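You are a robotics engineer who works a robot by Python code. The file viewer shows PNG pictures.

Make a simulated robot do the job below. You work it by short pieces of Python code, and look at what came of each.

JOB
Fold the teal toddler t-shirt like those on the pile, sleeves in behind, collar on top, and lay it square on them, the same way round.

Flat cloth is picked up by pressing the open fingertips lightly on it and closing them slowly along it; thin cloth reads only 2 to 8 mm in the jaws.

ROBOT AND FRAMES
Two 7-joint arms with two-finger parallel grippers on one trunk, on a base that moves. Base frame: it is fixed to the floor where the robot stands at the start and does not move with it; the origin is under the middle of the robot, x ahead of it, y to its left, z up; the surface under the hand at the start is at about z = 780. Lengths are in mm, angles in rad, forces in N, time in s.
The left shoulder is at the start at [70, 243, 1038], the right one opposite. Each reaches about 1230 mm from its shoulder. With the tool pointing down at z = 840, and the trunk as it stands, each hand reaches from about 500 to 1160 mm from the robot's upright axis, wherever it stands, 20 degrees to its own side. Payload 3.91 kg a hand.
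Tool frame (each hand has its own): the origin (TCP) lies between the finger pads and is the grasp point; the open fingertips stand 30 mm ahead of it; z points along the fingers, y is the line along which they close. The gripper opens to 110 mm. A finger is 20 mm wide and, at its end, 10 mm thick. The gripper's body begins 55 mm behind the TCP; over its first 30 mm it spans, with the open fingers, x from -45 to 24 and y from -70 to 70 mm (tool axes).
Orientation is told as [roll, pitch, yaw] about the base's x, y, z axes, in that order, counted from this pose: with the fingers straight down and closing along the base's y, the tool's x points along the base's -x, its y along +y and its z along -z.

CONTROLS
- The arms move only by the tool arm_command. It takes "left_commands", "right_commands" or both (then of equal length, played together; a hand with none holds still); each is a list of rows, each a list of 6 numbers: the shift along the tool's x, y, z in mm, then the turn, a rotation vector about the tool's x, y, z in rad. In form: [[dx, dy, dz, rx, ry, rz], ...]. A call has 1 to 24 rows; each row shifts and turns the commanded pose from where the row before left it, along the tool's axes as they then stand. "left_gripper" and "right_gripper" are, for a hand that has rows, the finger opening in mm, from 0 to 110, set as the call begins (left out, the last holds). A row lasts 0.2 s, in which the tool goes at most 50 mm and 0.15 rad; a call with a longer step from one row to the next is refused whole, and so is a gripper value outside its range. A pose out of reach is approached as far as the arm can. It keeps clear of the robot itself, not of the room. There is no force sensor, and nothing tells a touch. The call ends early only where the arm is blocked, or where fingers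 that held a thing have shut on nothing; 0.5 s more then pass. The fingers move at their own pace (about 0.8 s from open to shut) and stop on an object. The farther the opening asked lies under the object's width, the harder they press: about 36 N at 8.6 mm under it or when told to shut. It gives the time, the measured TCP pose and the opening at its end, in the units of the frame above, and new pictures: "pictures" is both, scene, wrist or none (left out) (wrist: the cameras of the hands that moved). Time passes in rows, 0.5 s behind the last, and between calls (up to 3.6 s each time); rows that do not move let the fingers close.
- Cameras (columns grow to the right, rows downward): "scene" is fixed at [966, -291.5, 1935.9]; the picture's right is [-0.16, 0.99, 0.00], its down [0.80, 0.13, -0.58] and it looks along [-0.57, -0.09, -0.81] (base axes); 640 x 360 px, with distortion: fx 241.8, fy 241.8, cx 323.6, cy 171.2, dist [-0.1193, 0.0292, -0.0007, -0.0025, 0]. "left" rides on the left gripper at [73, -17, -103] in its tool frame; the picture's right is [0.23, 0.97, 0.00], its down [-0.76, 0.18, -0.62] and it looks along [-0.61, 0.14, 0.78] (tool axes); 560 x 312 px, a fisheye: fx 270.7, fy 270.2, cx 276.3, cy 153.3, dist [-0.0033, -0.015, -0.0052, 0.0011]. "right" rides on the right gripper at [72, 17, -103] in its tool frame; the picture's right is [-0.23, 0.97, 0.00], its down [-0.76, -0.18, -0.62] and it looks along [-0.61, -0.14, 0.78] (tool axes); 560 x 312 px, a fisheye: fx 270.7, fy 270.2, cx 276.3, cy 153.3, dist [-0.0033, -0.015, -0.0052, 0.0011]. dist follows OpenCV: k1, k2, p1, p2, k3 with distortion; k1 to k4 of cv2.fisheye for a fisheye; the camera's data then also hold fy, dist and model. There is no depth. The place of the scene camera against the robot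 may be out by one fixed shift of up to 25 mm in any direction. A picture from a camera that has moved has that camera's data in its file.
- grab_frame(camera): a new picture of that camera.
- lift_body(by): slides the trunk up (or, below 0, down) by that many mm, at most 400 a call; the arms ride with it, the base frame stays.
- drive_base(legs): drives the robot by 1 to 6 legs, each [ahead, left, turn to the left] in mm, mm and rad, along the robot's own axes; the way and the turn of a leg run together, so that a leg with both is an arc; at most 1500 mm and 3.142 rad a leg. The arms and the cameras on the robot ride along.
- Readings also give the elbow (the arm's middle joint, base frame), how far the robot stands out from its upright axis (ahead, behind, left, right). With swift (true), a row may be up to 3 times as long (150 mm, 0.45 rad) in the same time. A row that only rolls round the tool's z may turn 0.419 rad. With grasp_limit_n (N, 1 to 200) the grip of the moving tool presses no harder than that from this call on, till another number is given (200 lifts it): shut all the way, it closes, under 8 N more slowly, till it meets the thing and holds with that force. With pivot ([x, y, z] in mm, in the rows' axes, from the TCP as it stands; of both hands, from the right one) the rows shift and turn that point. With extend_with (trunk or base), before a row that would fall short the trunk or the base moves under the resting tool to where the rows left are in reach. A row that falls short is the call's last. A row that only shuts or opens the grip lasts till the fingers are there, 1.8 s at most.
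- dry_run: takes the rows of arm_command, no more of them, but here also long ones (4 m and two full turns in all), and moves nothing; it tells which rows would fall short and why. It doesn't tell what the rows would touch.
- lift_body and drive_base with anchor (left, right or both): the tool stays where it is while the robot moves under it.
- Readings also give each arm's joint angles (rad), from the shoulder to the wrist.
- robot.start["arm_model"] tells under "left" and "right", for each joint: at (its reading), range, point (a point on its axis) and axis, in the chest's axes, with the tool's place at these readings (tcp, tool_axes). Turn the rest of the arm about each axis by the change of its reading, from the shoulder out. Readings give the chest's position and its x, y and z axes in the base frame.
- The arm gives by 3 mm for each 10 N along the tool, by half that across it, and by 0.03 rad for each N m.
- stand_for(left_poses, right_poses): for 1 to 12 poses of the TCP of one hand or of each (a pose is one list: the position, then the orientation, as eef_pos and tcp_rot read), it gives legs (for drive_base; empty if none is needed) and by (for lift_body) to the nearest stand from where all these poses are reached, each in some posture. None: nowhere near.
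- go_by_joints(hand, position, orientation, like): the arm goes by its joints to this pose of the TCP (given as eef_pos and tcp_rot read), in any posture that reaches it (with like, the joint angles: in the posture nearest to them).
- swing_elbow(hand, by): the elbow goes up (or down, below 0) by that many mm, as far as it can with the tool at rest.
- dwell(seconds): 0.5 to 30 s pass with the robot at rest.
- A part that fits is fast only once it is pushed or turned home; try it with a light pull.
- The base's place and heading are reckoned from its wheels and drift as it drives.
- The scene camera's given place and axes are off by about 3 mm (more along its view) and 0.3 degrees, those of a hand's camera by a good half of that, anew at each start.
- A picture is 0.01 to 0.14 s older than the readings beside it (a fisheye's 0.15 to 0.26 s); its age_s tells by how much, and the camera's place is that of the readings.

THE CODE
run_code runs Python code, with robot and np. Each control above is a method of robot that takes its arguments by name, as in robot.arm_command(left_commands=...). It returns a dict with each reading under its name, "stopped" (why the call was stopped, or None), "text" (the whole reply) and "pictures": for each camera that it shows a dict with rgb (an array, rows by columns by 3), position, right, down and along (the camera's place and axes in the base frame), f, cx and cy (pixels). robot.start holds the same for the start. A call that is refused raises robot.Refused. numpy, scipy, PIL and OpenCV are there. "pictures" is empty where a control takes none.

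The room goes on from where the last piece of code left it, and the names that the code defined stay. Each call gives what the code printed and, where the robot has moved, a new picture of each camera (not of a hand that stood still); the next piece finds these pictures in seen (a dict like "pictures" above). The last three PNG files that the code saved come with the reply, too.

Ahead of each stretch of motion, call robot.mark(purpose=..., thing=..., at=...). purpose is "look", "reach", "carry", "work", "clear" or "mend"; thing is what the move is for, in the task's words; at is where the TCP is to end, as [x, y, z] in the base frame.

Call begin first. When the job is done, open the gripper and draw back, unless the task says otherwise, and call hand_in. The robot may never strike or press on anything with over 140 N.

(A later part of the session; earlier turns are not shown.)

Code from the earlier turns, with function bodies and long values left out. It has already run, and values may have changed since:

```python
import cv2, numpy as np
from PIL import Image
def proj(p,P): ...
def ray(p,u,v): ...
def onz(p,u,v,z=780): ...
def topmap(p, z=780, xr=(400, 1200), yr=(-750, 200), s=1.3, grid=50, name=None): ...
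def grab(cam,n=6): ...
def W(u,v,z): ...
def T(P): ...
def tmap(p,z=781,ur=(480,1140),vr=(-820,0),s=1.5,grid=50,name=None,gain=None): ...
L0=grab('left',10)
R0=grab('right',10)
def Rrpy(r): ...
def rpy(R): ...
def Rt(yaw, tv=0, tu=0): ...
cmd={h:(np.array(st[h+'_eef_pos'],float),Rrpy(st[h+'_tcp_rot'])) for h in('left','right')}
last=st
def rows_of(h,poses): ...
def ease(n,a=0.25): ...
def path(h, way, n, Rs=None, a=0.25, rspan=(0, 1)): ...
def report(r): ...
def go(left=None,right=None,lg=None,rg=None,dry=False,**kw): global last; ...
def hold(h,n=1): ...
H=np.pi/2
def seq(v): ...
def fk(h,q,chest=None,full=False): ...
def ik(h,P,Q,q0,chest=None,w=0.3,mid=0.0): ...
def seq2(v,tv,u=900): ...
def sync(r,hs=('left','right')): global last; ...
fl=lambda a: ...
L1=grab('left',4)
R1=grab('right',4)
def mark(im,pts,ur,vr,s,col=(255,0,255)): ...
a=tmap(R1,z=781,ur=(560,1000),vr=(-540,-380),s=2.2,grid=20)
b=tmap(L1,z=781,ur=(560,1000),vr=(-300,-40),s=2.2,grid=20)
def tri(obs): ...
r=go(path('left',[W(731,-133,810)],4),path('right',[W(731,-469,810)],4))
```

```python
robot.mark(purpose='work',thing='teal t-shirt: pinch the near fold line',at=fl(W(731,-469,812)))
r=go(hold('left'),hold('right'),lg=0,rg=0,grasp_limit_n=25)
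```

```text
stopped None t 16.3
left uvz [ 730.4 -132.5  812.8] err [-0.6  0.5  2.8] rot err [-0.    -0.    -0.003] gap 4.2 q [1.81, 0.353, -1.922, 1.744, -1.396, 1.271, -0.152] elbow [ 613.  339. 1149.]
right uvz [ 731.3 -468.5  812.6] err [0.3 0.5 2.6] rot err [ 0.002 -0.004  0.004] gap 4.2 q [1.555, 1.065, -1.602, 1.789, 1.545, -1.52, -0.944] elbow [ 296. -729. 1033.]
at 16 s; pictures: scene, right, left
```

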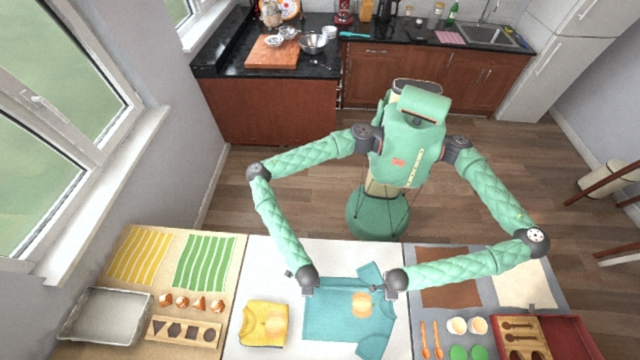

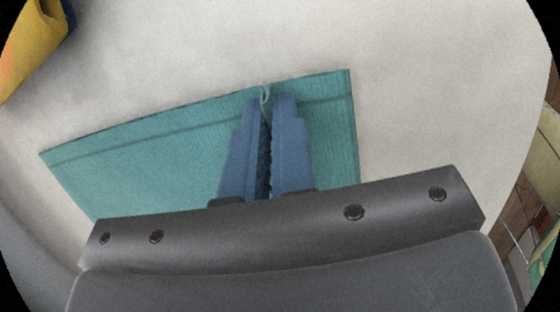

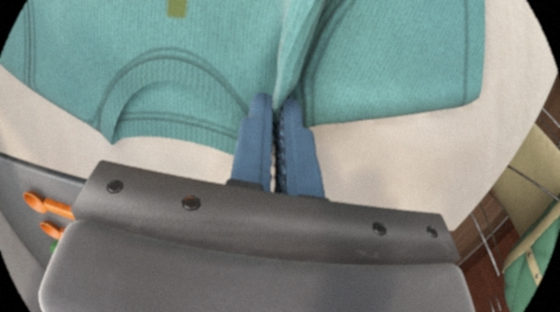

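```python
robot.mark(purpose='work',thing='teal t-shirt: lift it by the fold line to turn it face down',at=fl(W(550,-469,1135)))
way=lambda v:[W(724,v,950),W(655,v,1070),W(550,v,1135)]
pl=path('left',way(-133),18);pr=path('right',way(-469),18)
d=go(pl,pr,dry=True)
if 'every row' in d['text']: r=go(pl,pr)
```

```text
left max step 27.5 0.0
right max step 27.5 0.0
every row is in reach
stopped None t 20.4
left uvz [ 549.5 -131.8 1136.5] err [-0.5  1.2  1.5] rot err [-0.    -0.    -0.003] gap 4.2 q [2.182, 0.407, -1.637, 1.951, -0.993, 1.531, 0.037] elbow [ 528.  374. 1330.]
right uvz [ 549.7 -469.2 1134.6] err [-0.3 -0.2 -0.4] rot err [-0.002 -0.002  0.004] gap 4.2 q [1.937, 1.23, -1.389, 2.032, 1.925, -1.974, -0.785] elbow [ 197. -762. 1122.]
at 21 s; pictures: scene, right, left
```

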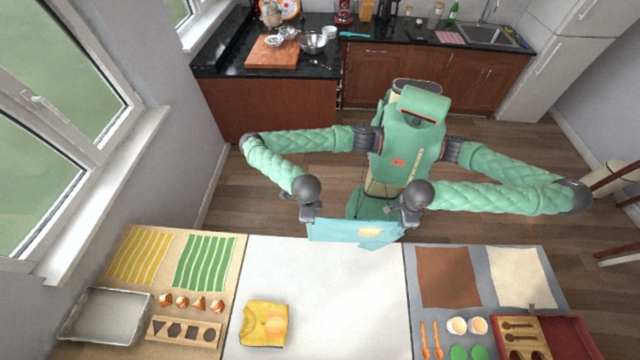

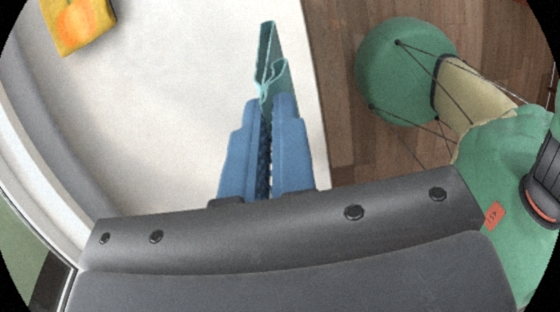

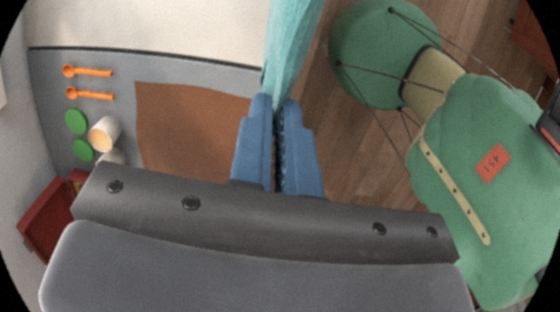

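```python
def crop(p,box,k): 
    return np.array(Image.fromarray(p['rgb'][box[1]:box[3],box[0]:box[2]]).resize(((box[2]-box[0])*k,(box[3]-box[1])*k),Image.BICUBIC))
S=grab('scene');Rr=grab('right');Ll=grab('left')
Image.fromarray(np.hstack([crop(Rr,(230,10,310,130),7),crop(Ll,(245,0,335,120),7)])).save('a.png')
Image.fromarray(crop(S,(285,185,435,270),8)).save('b.png')
```

```text
at 21 s; pictures: a.png, b.png
```

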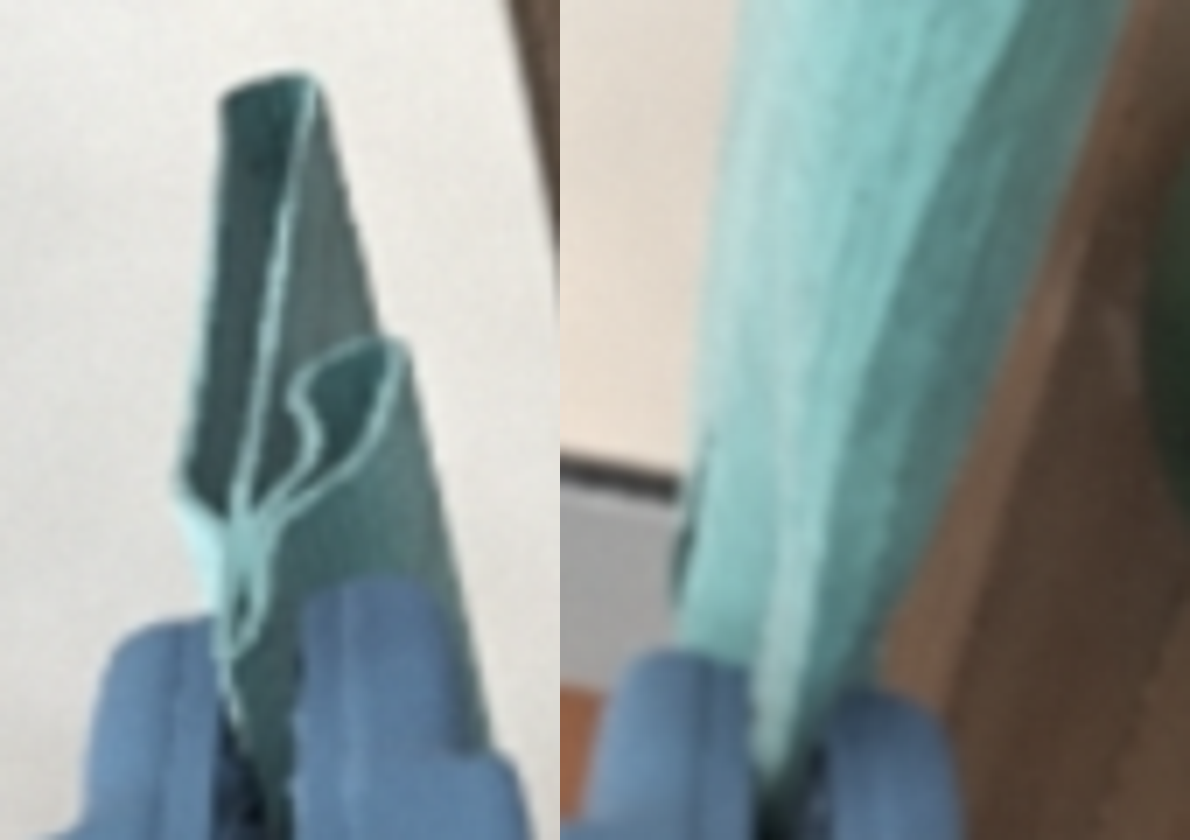

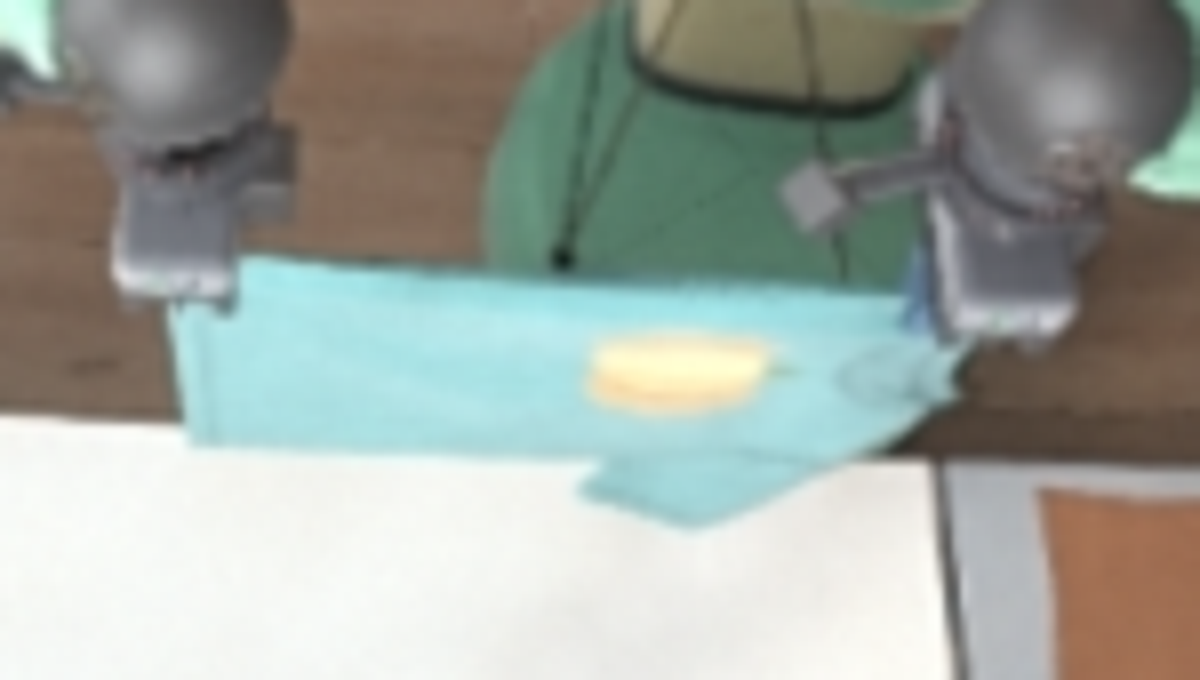

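```python
def tip(h): return cmd[h][0]+30*cmd[h][1][:,2]
def tpath(h,way,n,Rs=None,a=0.25,rspan=(0,1)):
    # the same as path, but the points are those of the fingertips
    keep=cmd[h]; cmd[h]=(tip(h),keep[1]); ps=path(h,way,n,Rs,a,rspan); cmd[h]=keep
    return [(p-30*R[:,2],R) for p,R in ps]
way=lambda v:[W(640,v,1035),W(800,v,885),W(890,v,795)]
pl=tpath('left',way(-133),22,Rt(H,0.5),rspan=(0.35,1));pr=tpath('right',way(-469),22,Rt(H,0.5),rspan=(0.35,1))
d=go(pl,pr,dry=True)
if 'every row' in d['text']:
    robot.mark(purpose='work',thing='teal t-shirt: lay it face down with the first side folded in',at=fl(pr[-1][0]))
    r=go(pl,pr)
    tmap(grab('scene'),name='a.png')
```

```text
left max step 26.7 0.043
right max step 26.7 0.043
every row is in reach
stopped None t 26.2
left uvz [ 903.6 -132.8  823.7] err [-0.8  0.2  2.4] rot err [-0.002 -0.006 -0.001] gap 4.2 q [1.646, 0.145, -1.815, 0.942, -1.002, 1.735, -0.7] elbow [ 633.  226. 1070.]
right uvz [ 904.9 -468.7  821.3] err [ 0.5  0.3 -0. ] rot err [ 0.001 -0.008  0.001] gap 3.9 q [1.597, 0.579, -1.714, 0.941, 1.787, -1.944, -1.293] elbow [ 492. -557. 1046.]
at 26 s; pictures: scene, right, left, a.png
```

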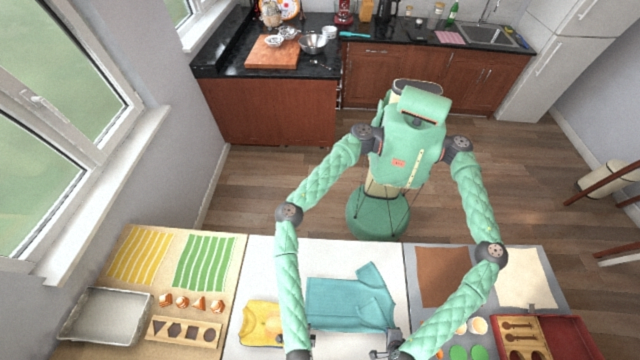

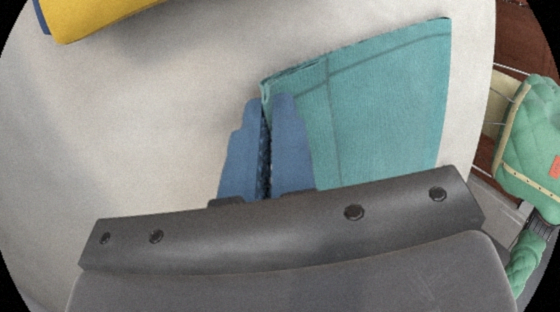

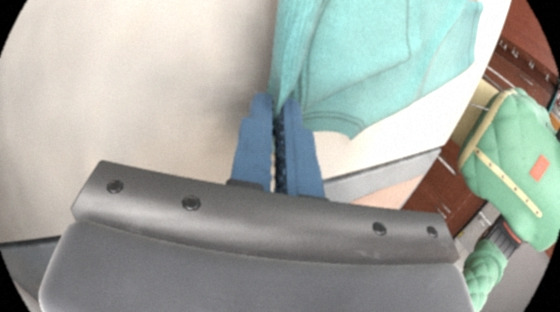

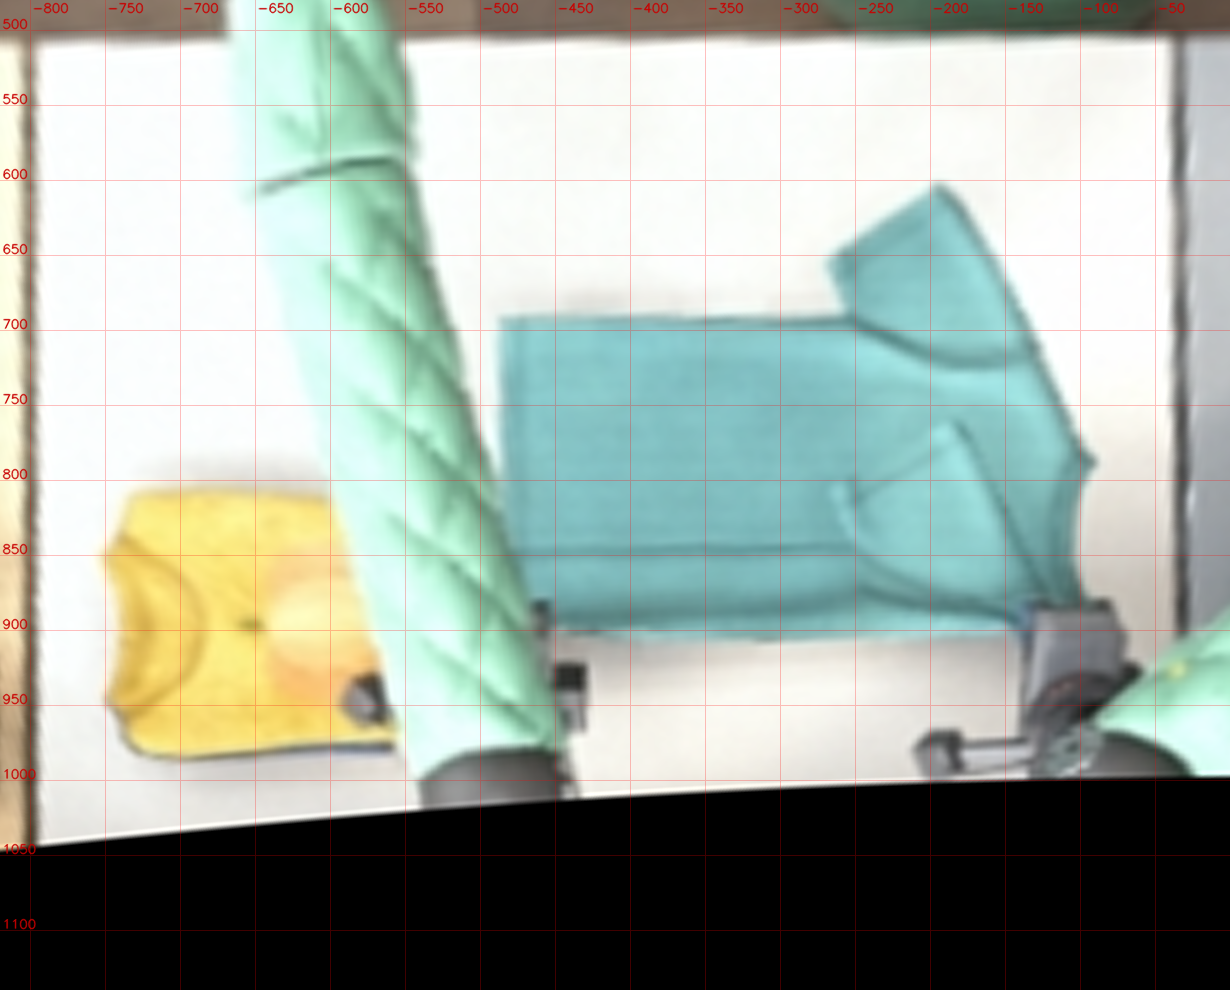

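```python
robot.mark(purpose='clear',thing='teal t-shirt: let go of the first fold',at=fl(W(935,-469,850)))
pl=hold('left',1)+tpath('left',[W(915,-133,806),W(925,-133,830)],4,Rt(H,0.42));pr=hold('right',1)+tpath('right',[W(915,-469,806),W(925,-469,830)],4,Rt(H,0.42))
r=go(pl,pr,lg=30,rg=30)
robot.mark(purpose='reach',thing='teal t-shirt: near hem corner and near sleeve',at=fl(W(711,-471,812)))
pl=tpath('left',[W(860,-150,860),W(680,-192,850),W(631,-196,805)],13,Rt(H),rspan=(0,0.8))
pr=tpath('right',[W(870,-470,855),W(750,-471,845),W(711,-471,805)],13,Rt(H),rspan=(0,0.8))
r=go(pl,pr)
S=grab('scene');L1=grab('left',4);R1=grab('right',4)
tmap(S,name='a.png')
ur=(560,980)
a=tmap(R1,z=783,ur=ur,vr=(-540,-380),s=2.2,grid=20); mark(a,[(696,-471),(726,-471)],ur,(-540,-380),2.2)
b=tmap(L1,z=783,ur=ur,vr=(-340,-80),s=2.2,grid=20); mark(b,[(616,-196),(646,-196)],ur,(-340,-80),2.2)
Image.fromarray(np.hstack([a,b])).save('b.png')
```

```text
stopped None t 28.2
left uvz [ 936.9 -132.4  860.1] err [-0.4  0.6  2.7] rot err [-0.002 -0.001  0.001] gap 30.3 q [1.681, 0.11, -1.813, 0.848, -1.037, 1.749, -0.749] elbow [ 631.  207. 1088.]
right uvz [ 937.7 -467.7  859.1] err [0.4 1.3 1.7] rot err [-0.     0.001  0.004] gap 30.0 q [1.641, 0.527, -1.723, 0.843, 1.777, -1.923, -1.349] elbow [ 507. -533. 1066.]
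stopped None t 31.3
left uvz [ 630.6 -194.9  836.8] err [-0.4  1.1  1.8] rot err [ 0.002  0.002 -0.003] gap 30.3 q [1.871, 0.253, -1.904, 1.869, -1.365, 1.246, 0.058] elbow [ 612.  287. 1185.]
right uvz [ 711.  -470.7  835.4] err [-0.   0.3  0.4] rot err [-0.002  0.002  0.001] gap 30.0 q [1.637, 1.096, -1.663, 1.84, 1.581, -1.529, -0.925] elbow [ 281. -736. 1054.]
at 31 s; pictures: scene, right, left, a.png, b.png
```

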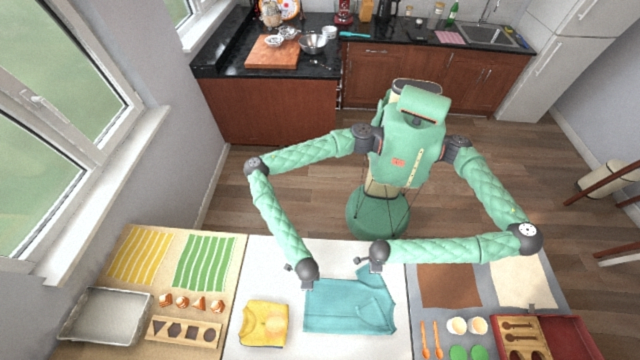

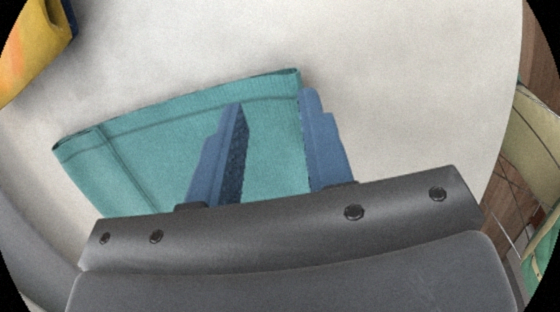

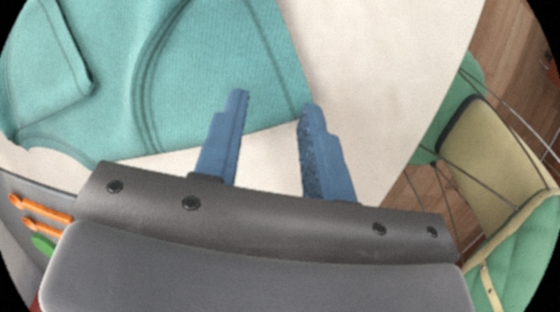

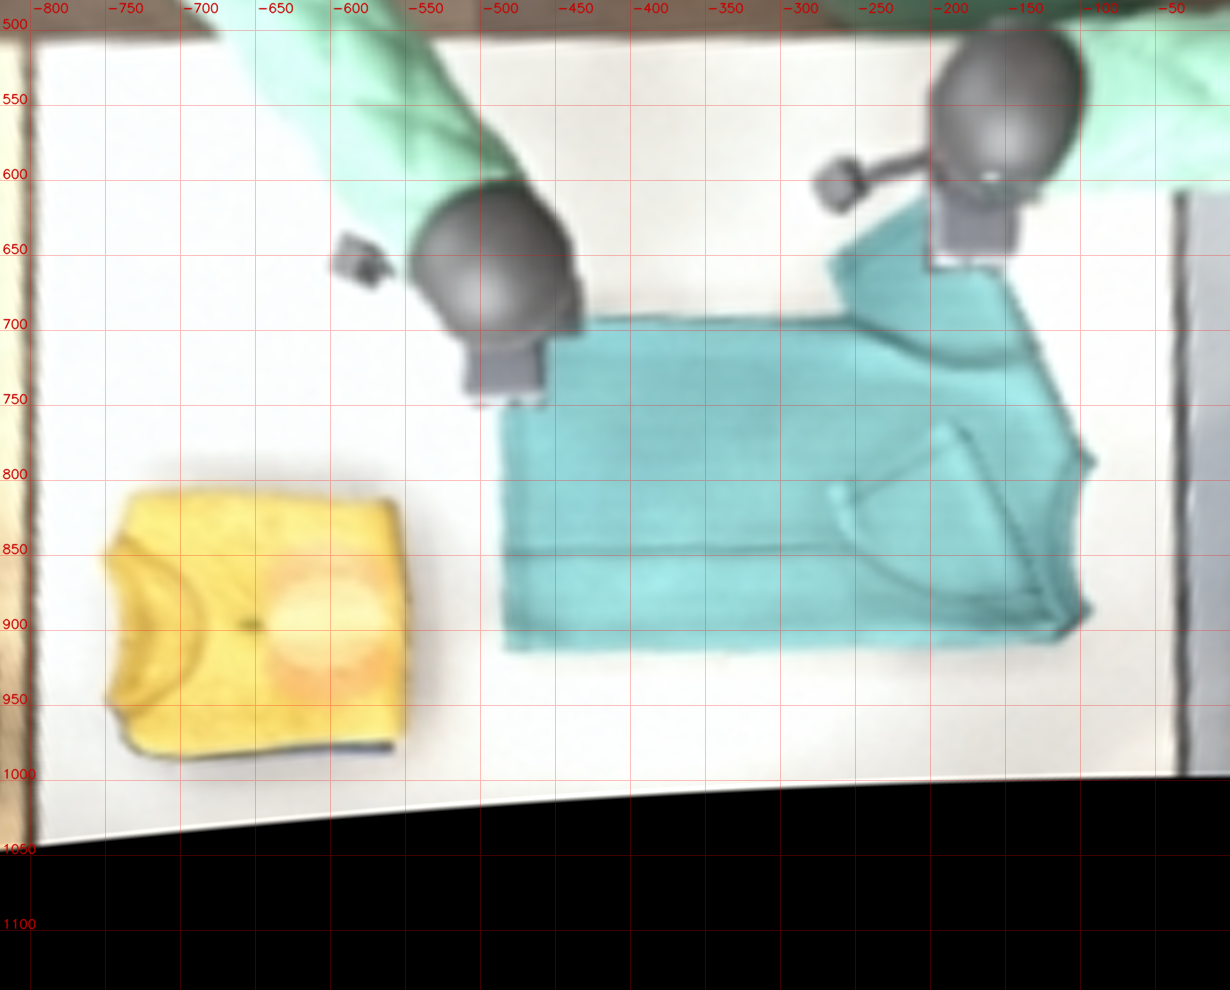

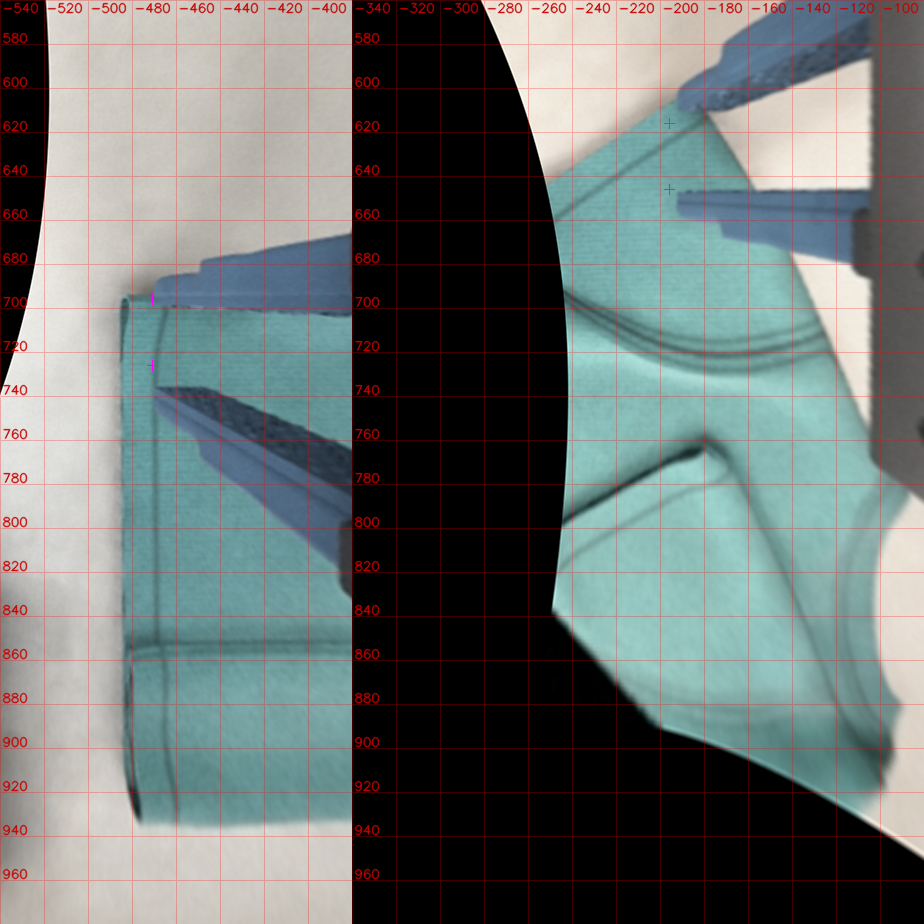

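```python
r=go(path('left',[W(632,-198,809)],4),path('right',[W(714,-472,810)],4))
robot.mark(purpose='work',thing='teal t-shirt: pinch near hem corner and near sleeve',at=fl(W(714,-472,812)))
r=go(hold('left'),hold('right'),lg=0,rg=0,grasp_limit_n=25)
S=grab('scene');L1=grab('left',4);R1=grab('right',4)
tmap(S,name='a.png')
Image.fromarray(np.hstack([crop(R1,(200,30,340,150),5),crop(L1,(210,30,350,150),5)])).save('b.png')
```

```text
stopped None t 32.5
left uvz [ 631.1 -197.3  812.5] err [-0.9  0.7  3.5] rot err [-0.     0.002 -0.003] gap 30.3 q [1.854, 0.239, -1.93, 1.861, -1.386, 1.218, 0.061] elbow [ 615.  280. 1174.]
right uvz [ 714.4 -471.5  812.5] err [0.4 0.5 2.5] rot err [-0.003 -0.     0.001] gap 30.0 q [1.63, 1.089, -1.695, 1.827, 1.569, -1.492, -0.93] elbow [ 285. -734. 1049.]
stopped None t 33.7
left uvz [ 631.3 -197.6  812.6] err [-0.7  0.4  3.6] rot err [ 0.002 -0.002 -0.003] gap 0.0 q [1.855, 0.237, -1.932, 1.861, -1.386, 1.22, 0.063] elbow [ 615.  279. 1174.]
right uvz [ 714.4 -471.1  812.4] err [0.4 0.9 2.4] rot err [-0.001 -0.007  0.001] gap 3.6 q [1.628, 1.091, -1.693, 1.831, 1.564, -1.487, -0.929] elbow [ 284. -735. 1048.]
at 34 s; pictures: scene, right, left, a.png, b.png
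```

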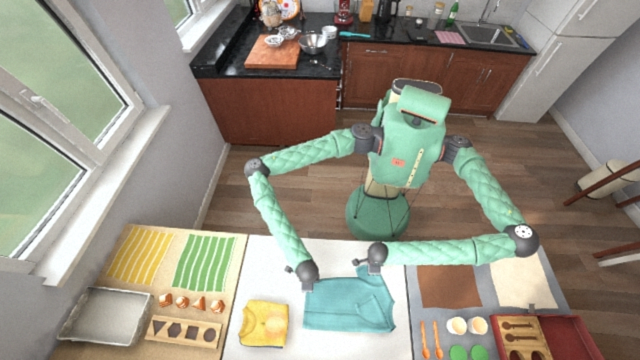

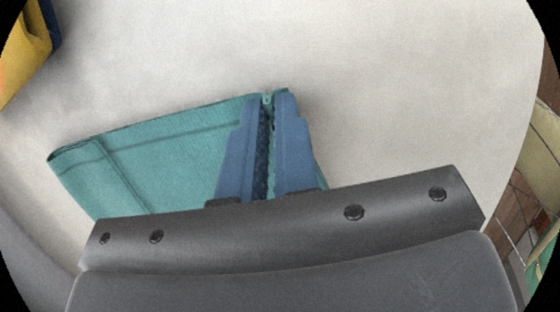

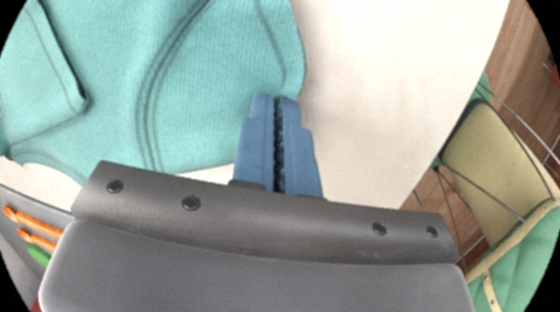

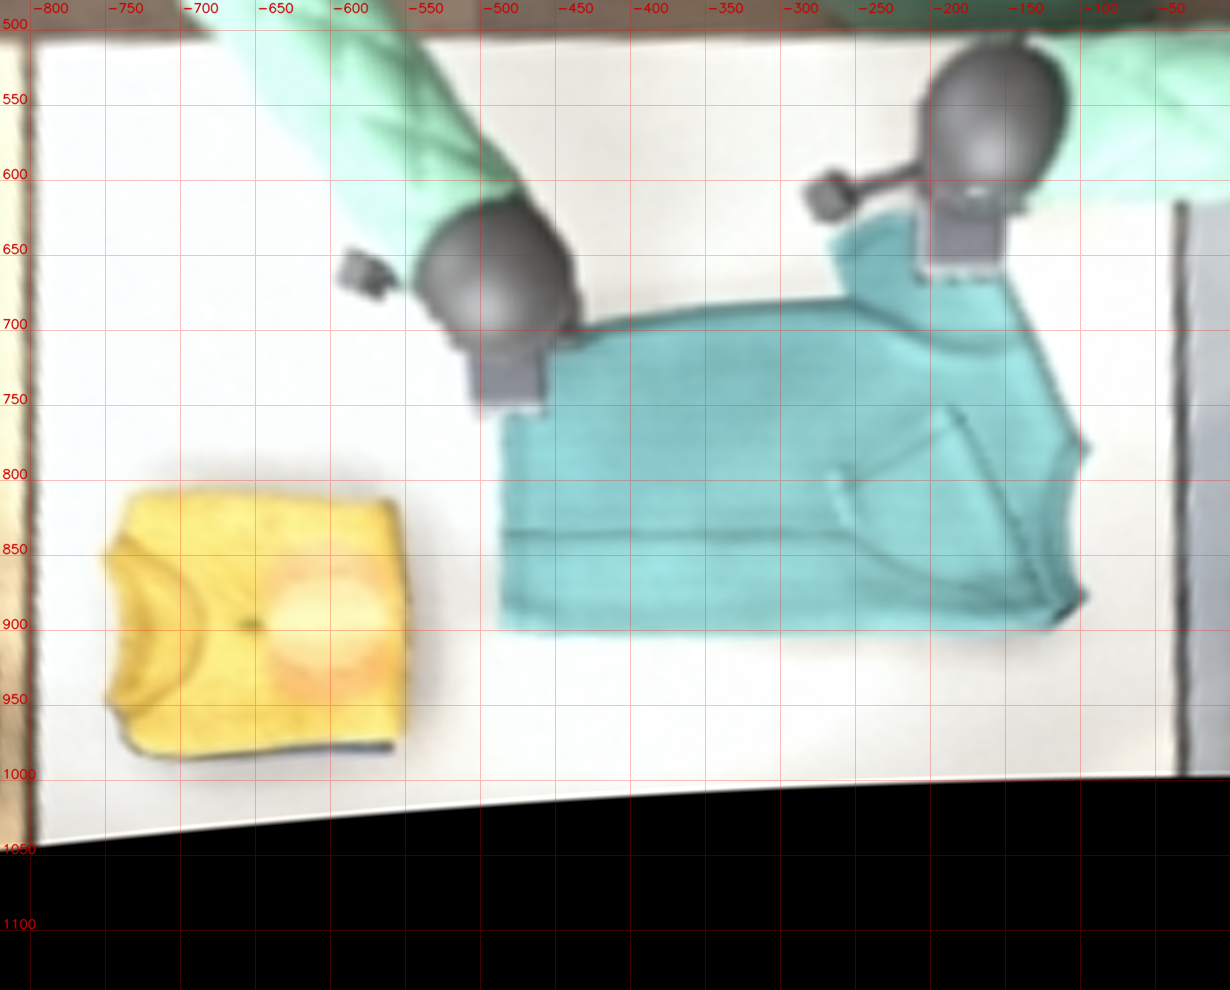

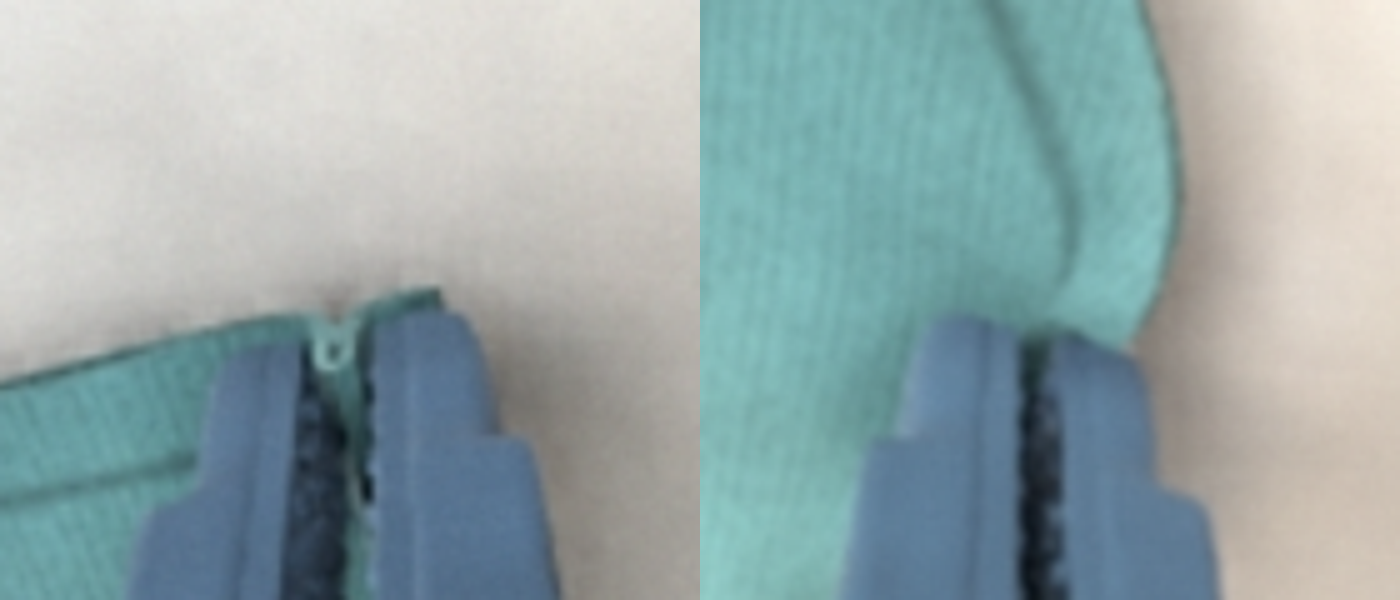

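```python
robot.mark(purpose='mend',thing='teal t-shirt: new pinch on the near sleeve',at=fl(W(640,-203,812)))
r=go(path('left',[W(638,-202,826)],3),lg=46)
L1=grab('left',4)
ur=(560,800);vr=(-300,-100)
b=tmap(L1,z=783,ur=ur,vr=vr,s=4,grid=20); mark(b,[(615,-202),(661,-202)],ur,vr,4)
Image.fromarray(b).save('b.png')
```

```text
stopped None t 34.6
left uvz [ 637.  -200.6  828.1] err [-1.   1.4  2.1] rot err [-0.002  0.002 -0.003] gap 46.5 q [1.864, 0.239, -1.913, 1.847, -1.367, 1.236, 0.045] elbow [ 613.  280. 1179.]
right uvz [ 714.9 -471.6  812.5] err [0.9 0.4 2.5] rot err [0.    0.    0.001] gap 3.6 q [1.628, 1.089, -1.693, 1.826, 1.571, -1.492, -0.93] elbow [ 285. -735. 1049.]
at 35 s; pictures: scene, left, b.png
```

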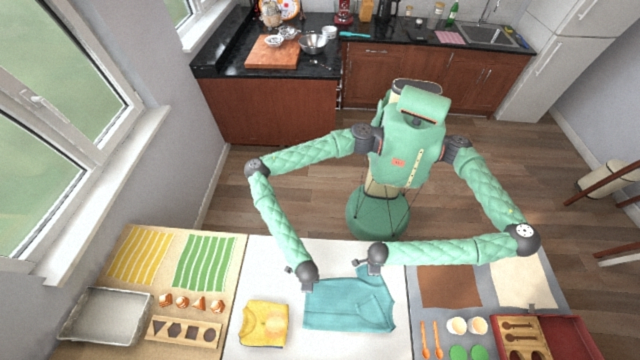

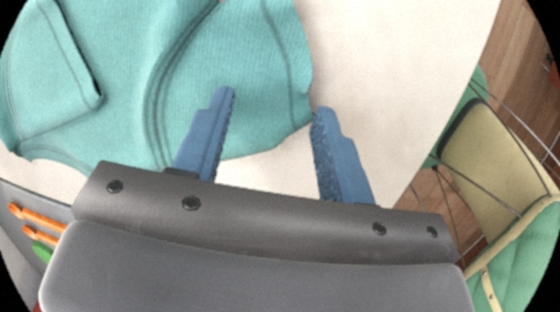

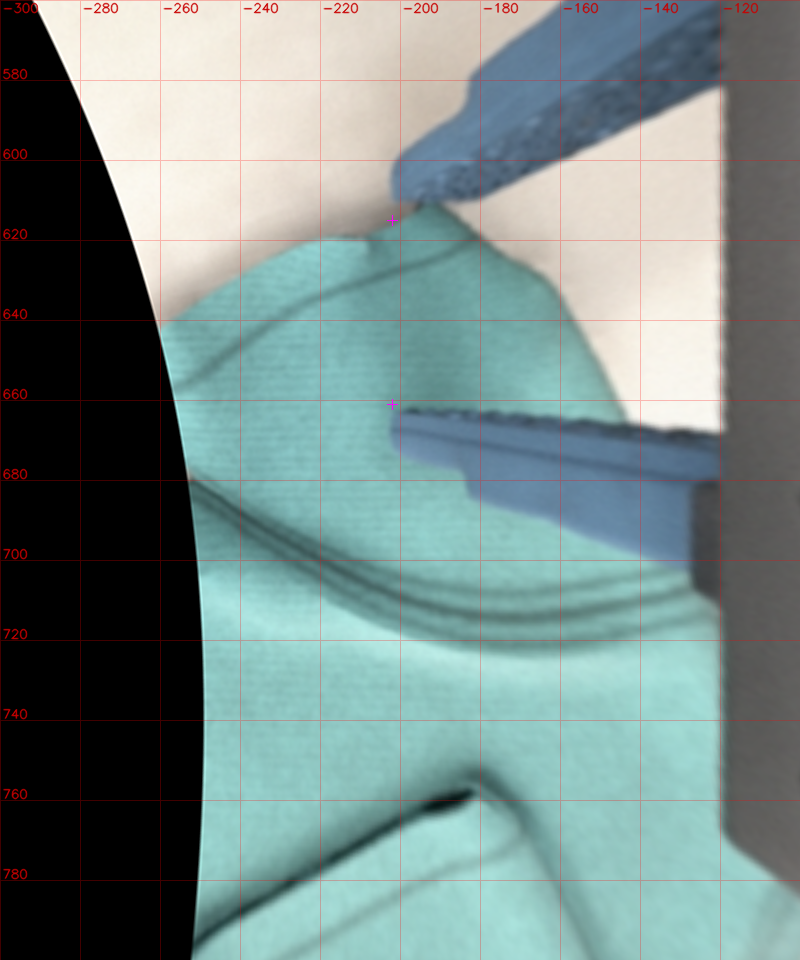

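```python
r=go(path('left',[W(648,-198,819),W(649,-198,809.5)],4))
r=go(hold('left'),lg=0,grasp_limit_n=25)
S=grab('scene');L1=grab('left',4)
tmap(S,name='a.png')
Image.fromarray(crop(L1,(190,0,370,150),6)).save('b.png')
```

```text
stopped None t 35.8
left uvz [ 647.9 -197.1  812.6] err [-1.1  0.9  3.1] rot err [-0.002 -0.    -0.003] gap 46.5 q [1.843, 0.243, -1.925, 1.829, -1.384, 1.227, 0.028] elbow [ 617.  282. 1168.]
right uvz [ 714.8 -471.6  812.5] err [0.8 0.4 2.5] rot err [0.    0.    0.001] gap 3.6 q [1.628, 1.089, -1.693, 1.827, 1.569, -1.491, -0.93] elbow [ 285. -735. 1049.]
stopped None t 38.1
left uvz [ 648.1 -197.5  812.5] err [-0.9  0.5  3. ] rot err [-0.002 -0.005 -0.003] gap 3.3 q [1.845, 0.243, -1.927, 1.829, -1.389, 1.227, 0.031] elbow [ 616.  281. 1169.]
right uvz [ 714.9 -471.6  812.5] err [0.9 0.4 2.5] rot err [0.    0.    0.001] gap 3.6 q [1.628, 1.089, -1.693, 1.826, 1.571, -1.492, -0.932] elbow [ 285. -735. 1049.]
at 38 s; pictures: scene, left, a.png, b.png
```

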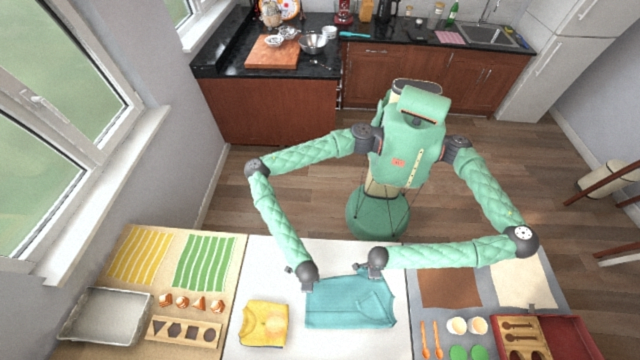

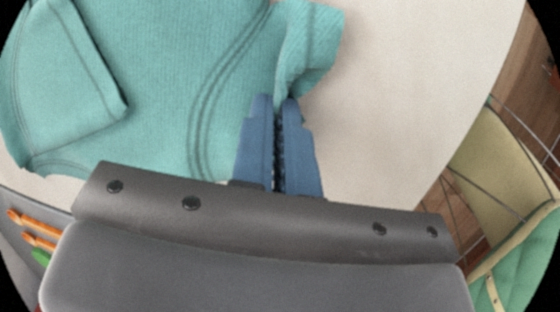

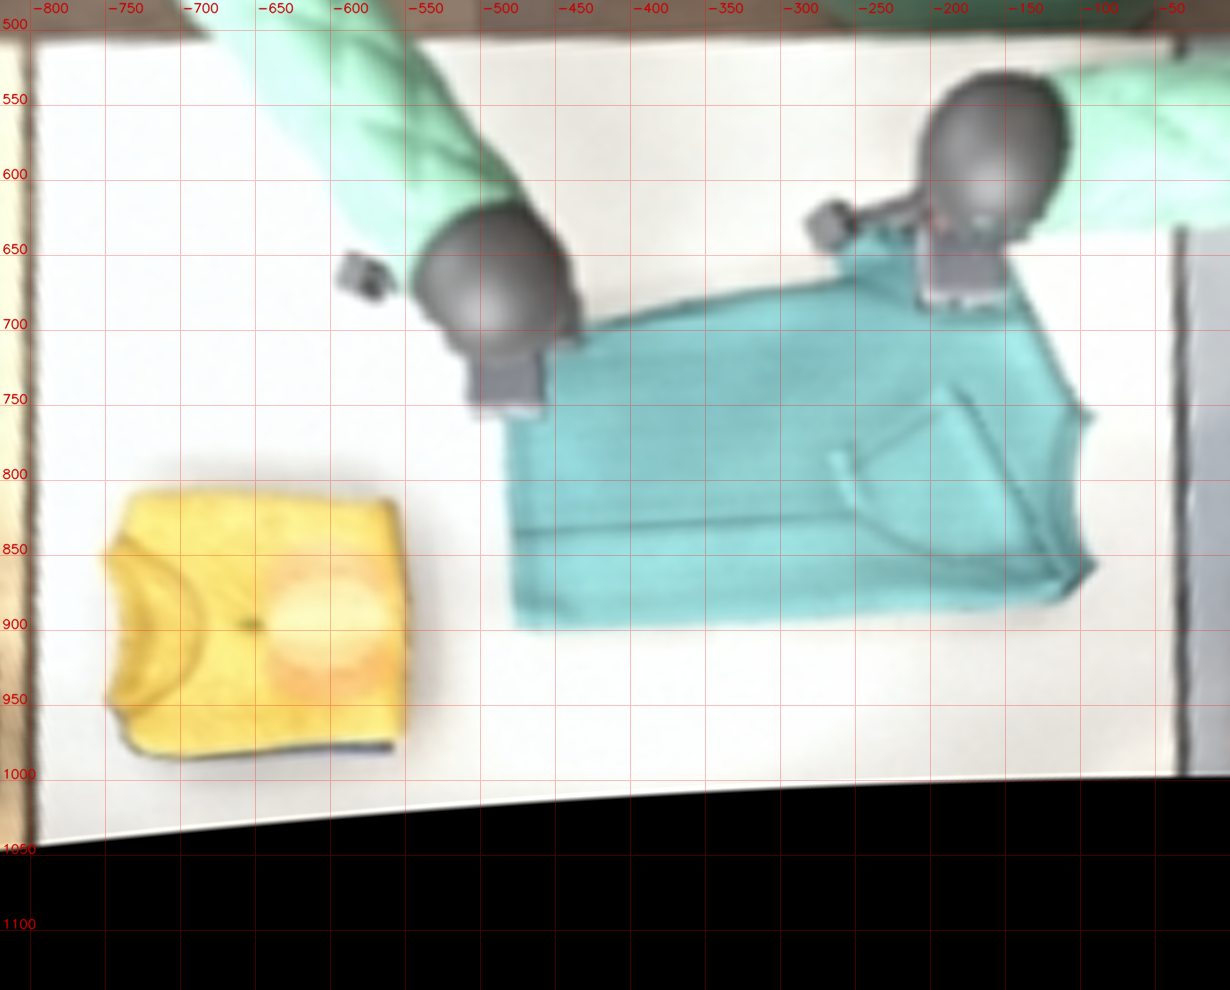

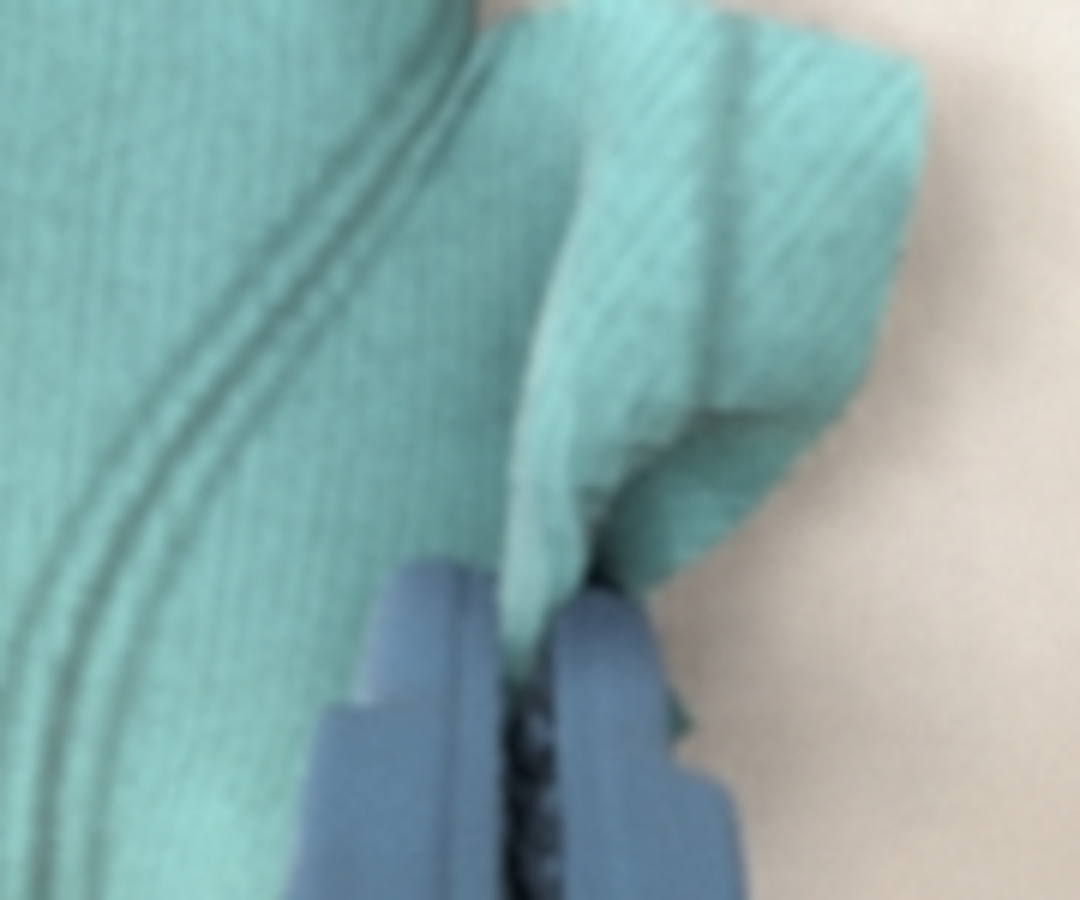

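```python
def arc(h,end,hgt,n,Rend,rspan=(0.1,0.95)):
    p0=T(tip(h)); p1=np.array(end,float); way=[]
    for th in np.linspace(0,np.pi,13)[1:]:
        k=(1-np.cos(th))/2; p=p0+(p1-p0)*k; p[2]+=hgt*np.sin(th); way.append(W(*p))
    return tpath(h,way,n,Rend,rspan=rspan)
pl=arc('left',(788,-191,801),64,14,Rt(H,0.5)); pr=arc('right',(762,-469.5,796),24,14,Rt(H,0.5))
print([round(float(np.linalg.norm((a[0]+30*a[1][:,2])-(b[0]+30*b[1][:,2])))) for a,b in zip(pl,pr)])
d=go(pl,pr,dry=True)
if 'every row' in d['text']:
    robot.mark(purpose='work',thing='teal t-shirt: fold the second side and sleeve in',at=fl(pl[-1][0]))
    r=go(pl,pr)
    S=grab('scene');L1=grab('left',4);R1=grab('right',4)
    tmap(S,name='a.png')
    Image.fromarray(np.hstack([crop(R1,(170,30,370,170),3),crop(L1,(190,10,390,150),3)])).save('b.png')
```

```text
[282, 282, 281, 281, 281, 280, 280, 280, 280, 280, 280, 280, 280, 280]
left max step 19.8 0.051
right max step 8.2 0.051
every row is in reach
stopped None t 41.3
left uvz [ 801.7 -190.7  830. ] err [-0.7  0.3  2.7] rot err [ 0.    -0.002  0.001] gap 3.3 q [1.681, 0.171, -1.813, 1.223, -0.955, 1.62, -0.482] elbow [ 633.  241. 1087.]
right uvz [ 776.5 -468.9  822.8] err [0.1 0.6 0.5] rot err [-0.002 -0.003  0.003] gap 3.6 q [1.682, 0.829, -1.815, 1.417, 1.89, -1.859, -1.08] elbow [ 399. -658. 1072.]
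at 41 s; pictures: scene, right, left, a.png, b.png
```

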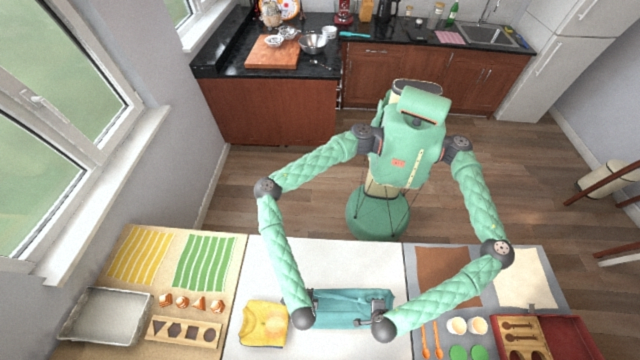

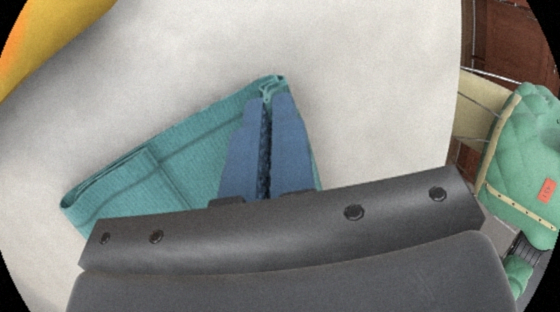

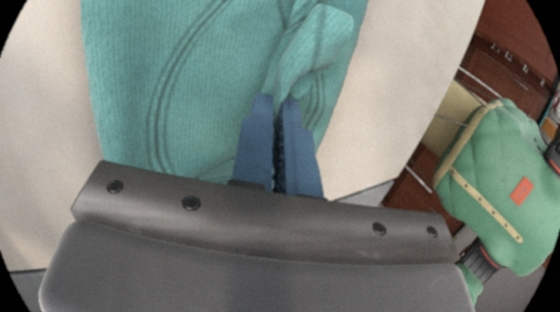

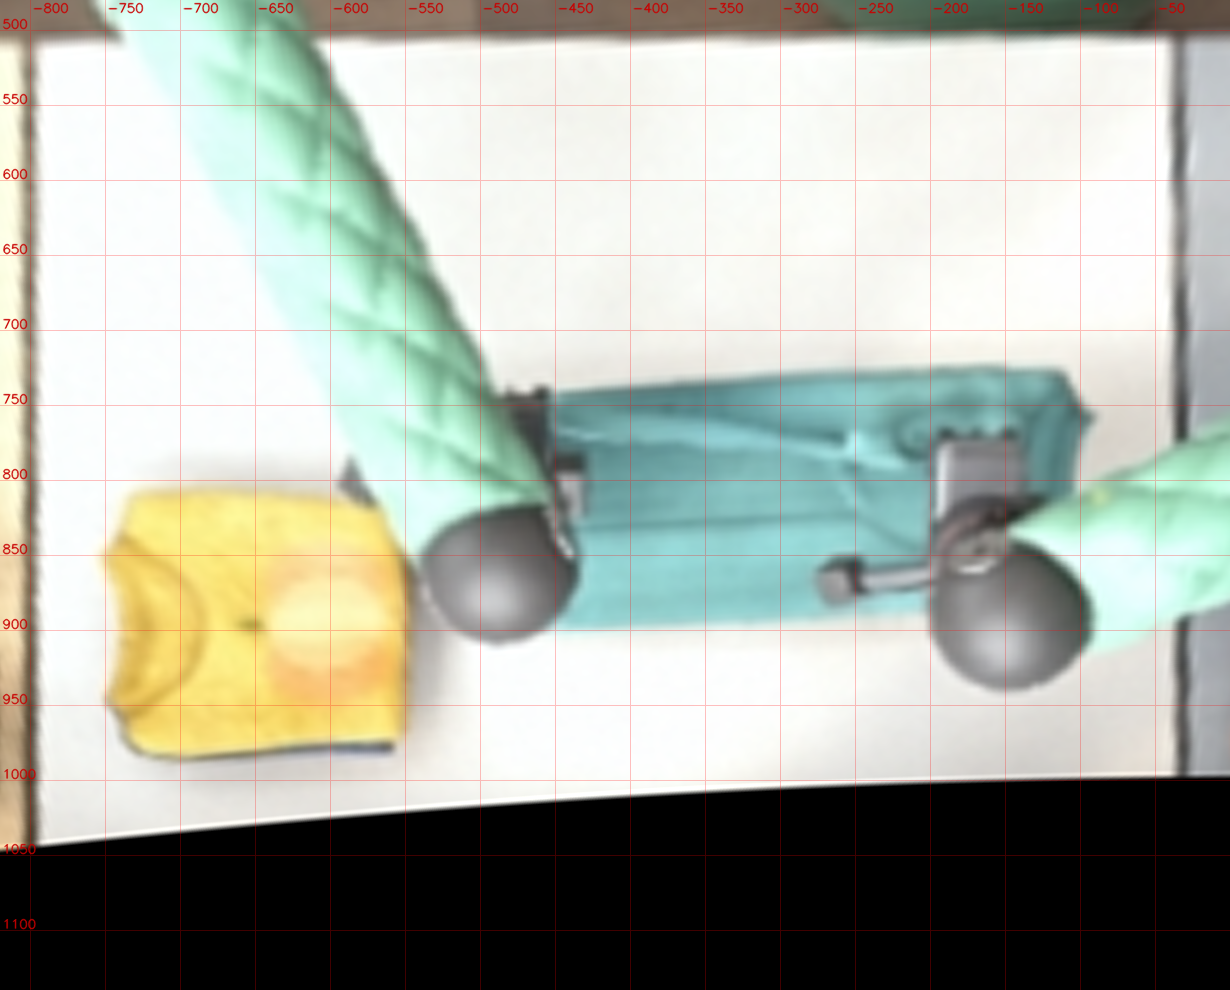

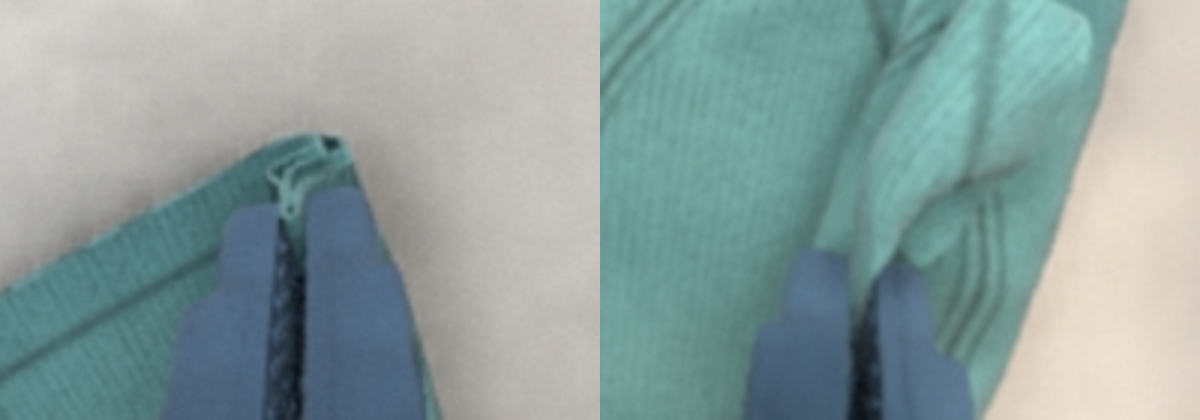

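```python
robot.mark(purpose='clear',thing='teal t-shirt: let go of the second fold',at=fl(W(850,-185,890)))
pl=hold('left',1)+tpath('left',[W(830,-189,807),W(850,-185,860)],7,Rt(H,0.25),rspan=(0.4,1));pr=hold('right',1)+tpath('right',[W(797,-468,801),W(815,-465,860)],7,Rt(H,0.25),rspan=(0.4,1))
r=go(pl,pr,lg=30,rg=26)
S=grab('scene');L1=grab('left',4);R1=grab('right',4)
tmap(S,name='a.png')
ur=(680,940)
a=tmap(R1,z=786,ur=ur,vr=(-520,-360),s=3,grid=20)
b=tmap(L1,z=788,ur=ur,vr=(-340,-80),s=3,grid=20)
Image.fromarray(np.hstack([a,b])).save('b.png')
```

```text
stopped None t 43.8
left uvz [ 856.9 -184.6  890.7] err [-0.6  0.4  1.6] rot err [ 0.002 -0.002  0.001] gap 30.3 q [1.775, 0.171, -1.822, 1.197, -1.093, 1.559, -0.506] elbow [ 626.  241. 1138.]
right uvz [ 823.6 -464.3  889.7] err [1.1 0.7 0.6] rot err [-0.002  0.001  0.003] gap 25.5 q [1.749, 0.826, -1.761, 1.41, 1.805, -1.749, -1.089] elbow [ 399. -656. 1100.]
at 44 s; pictures: scene, right, left, a.png, b.png
```

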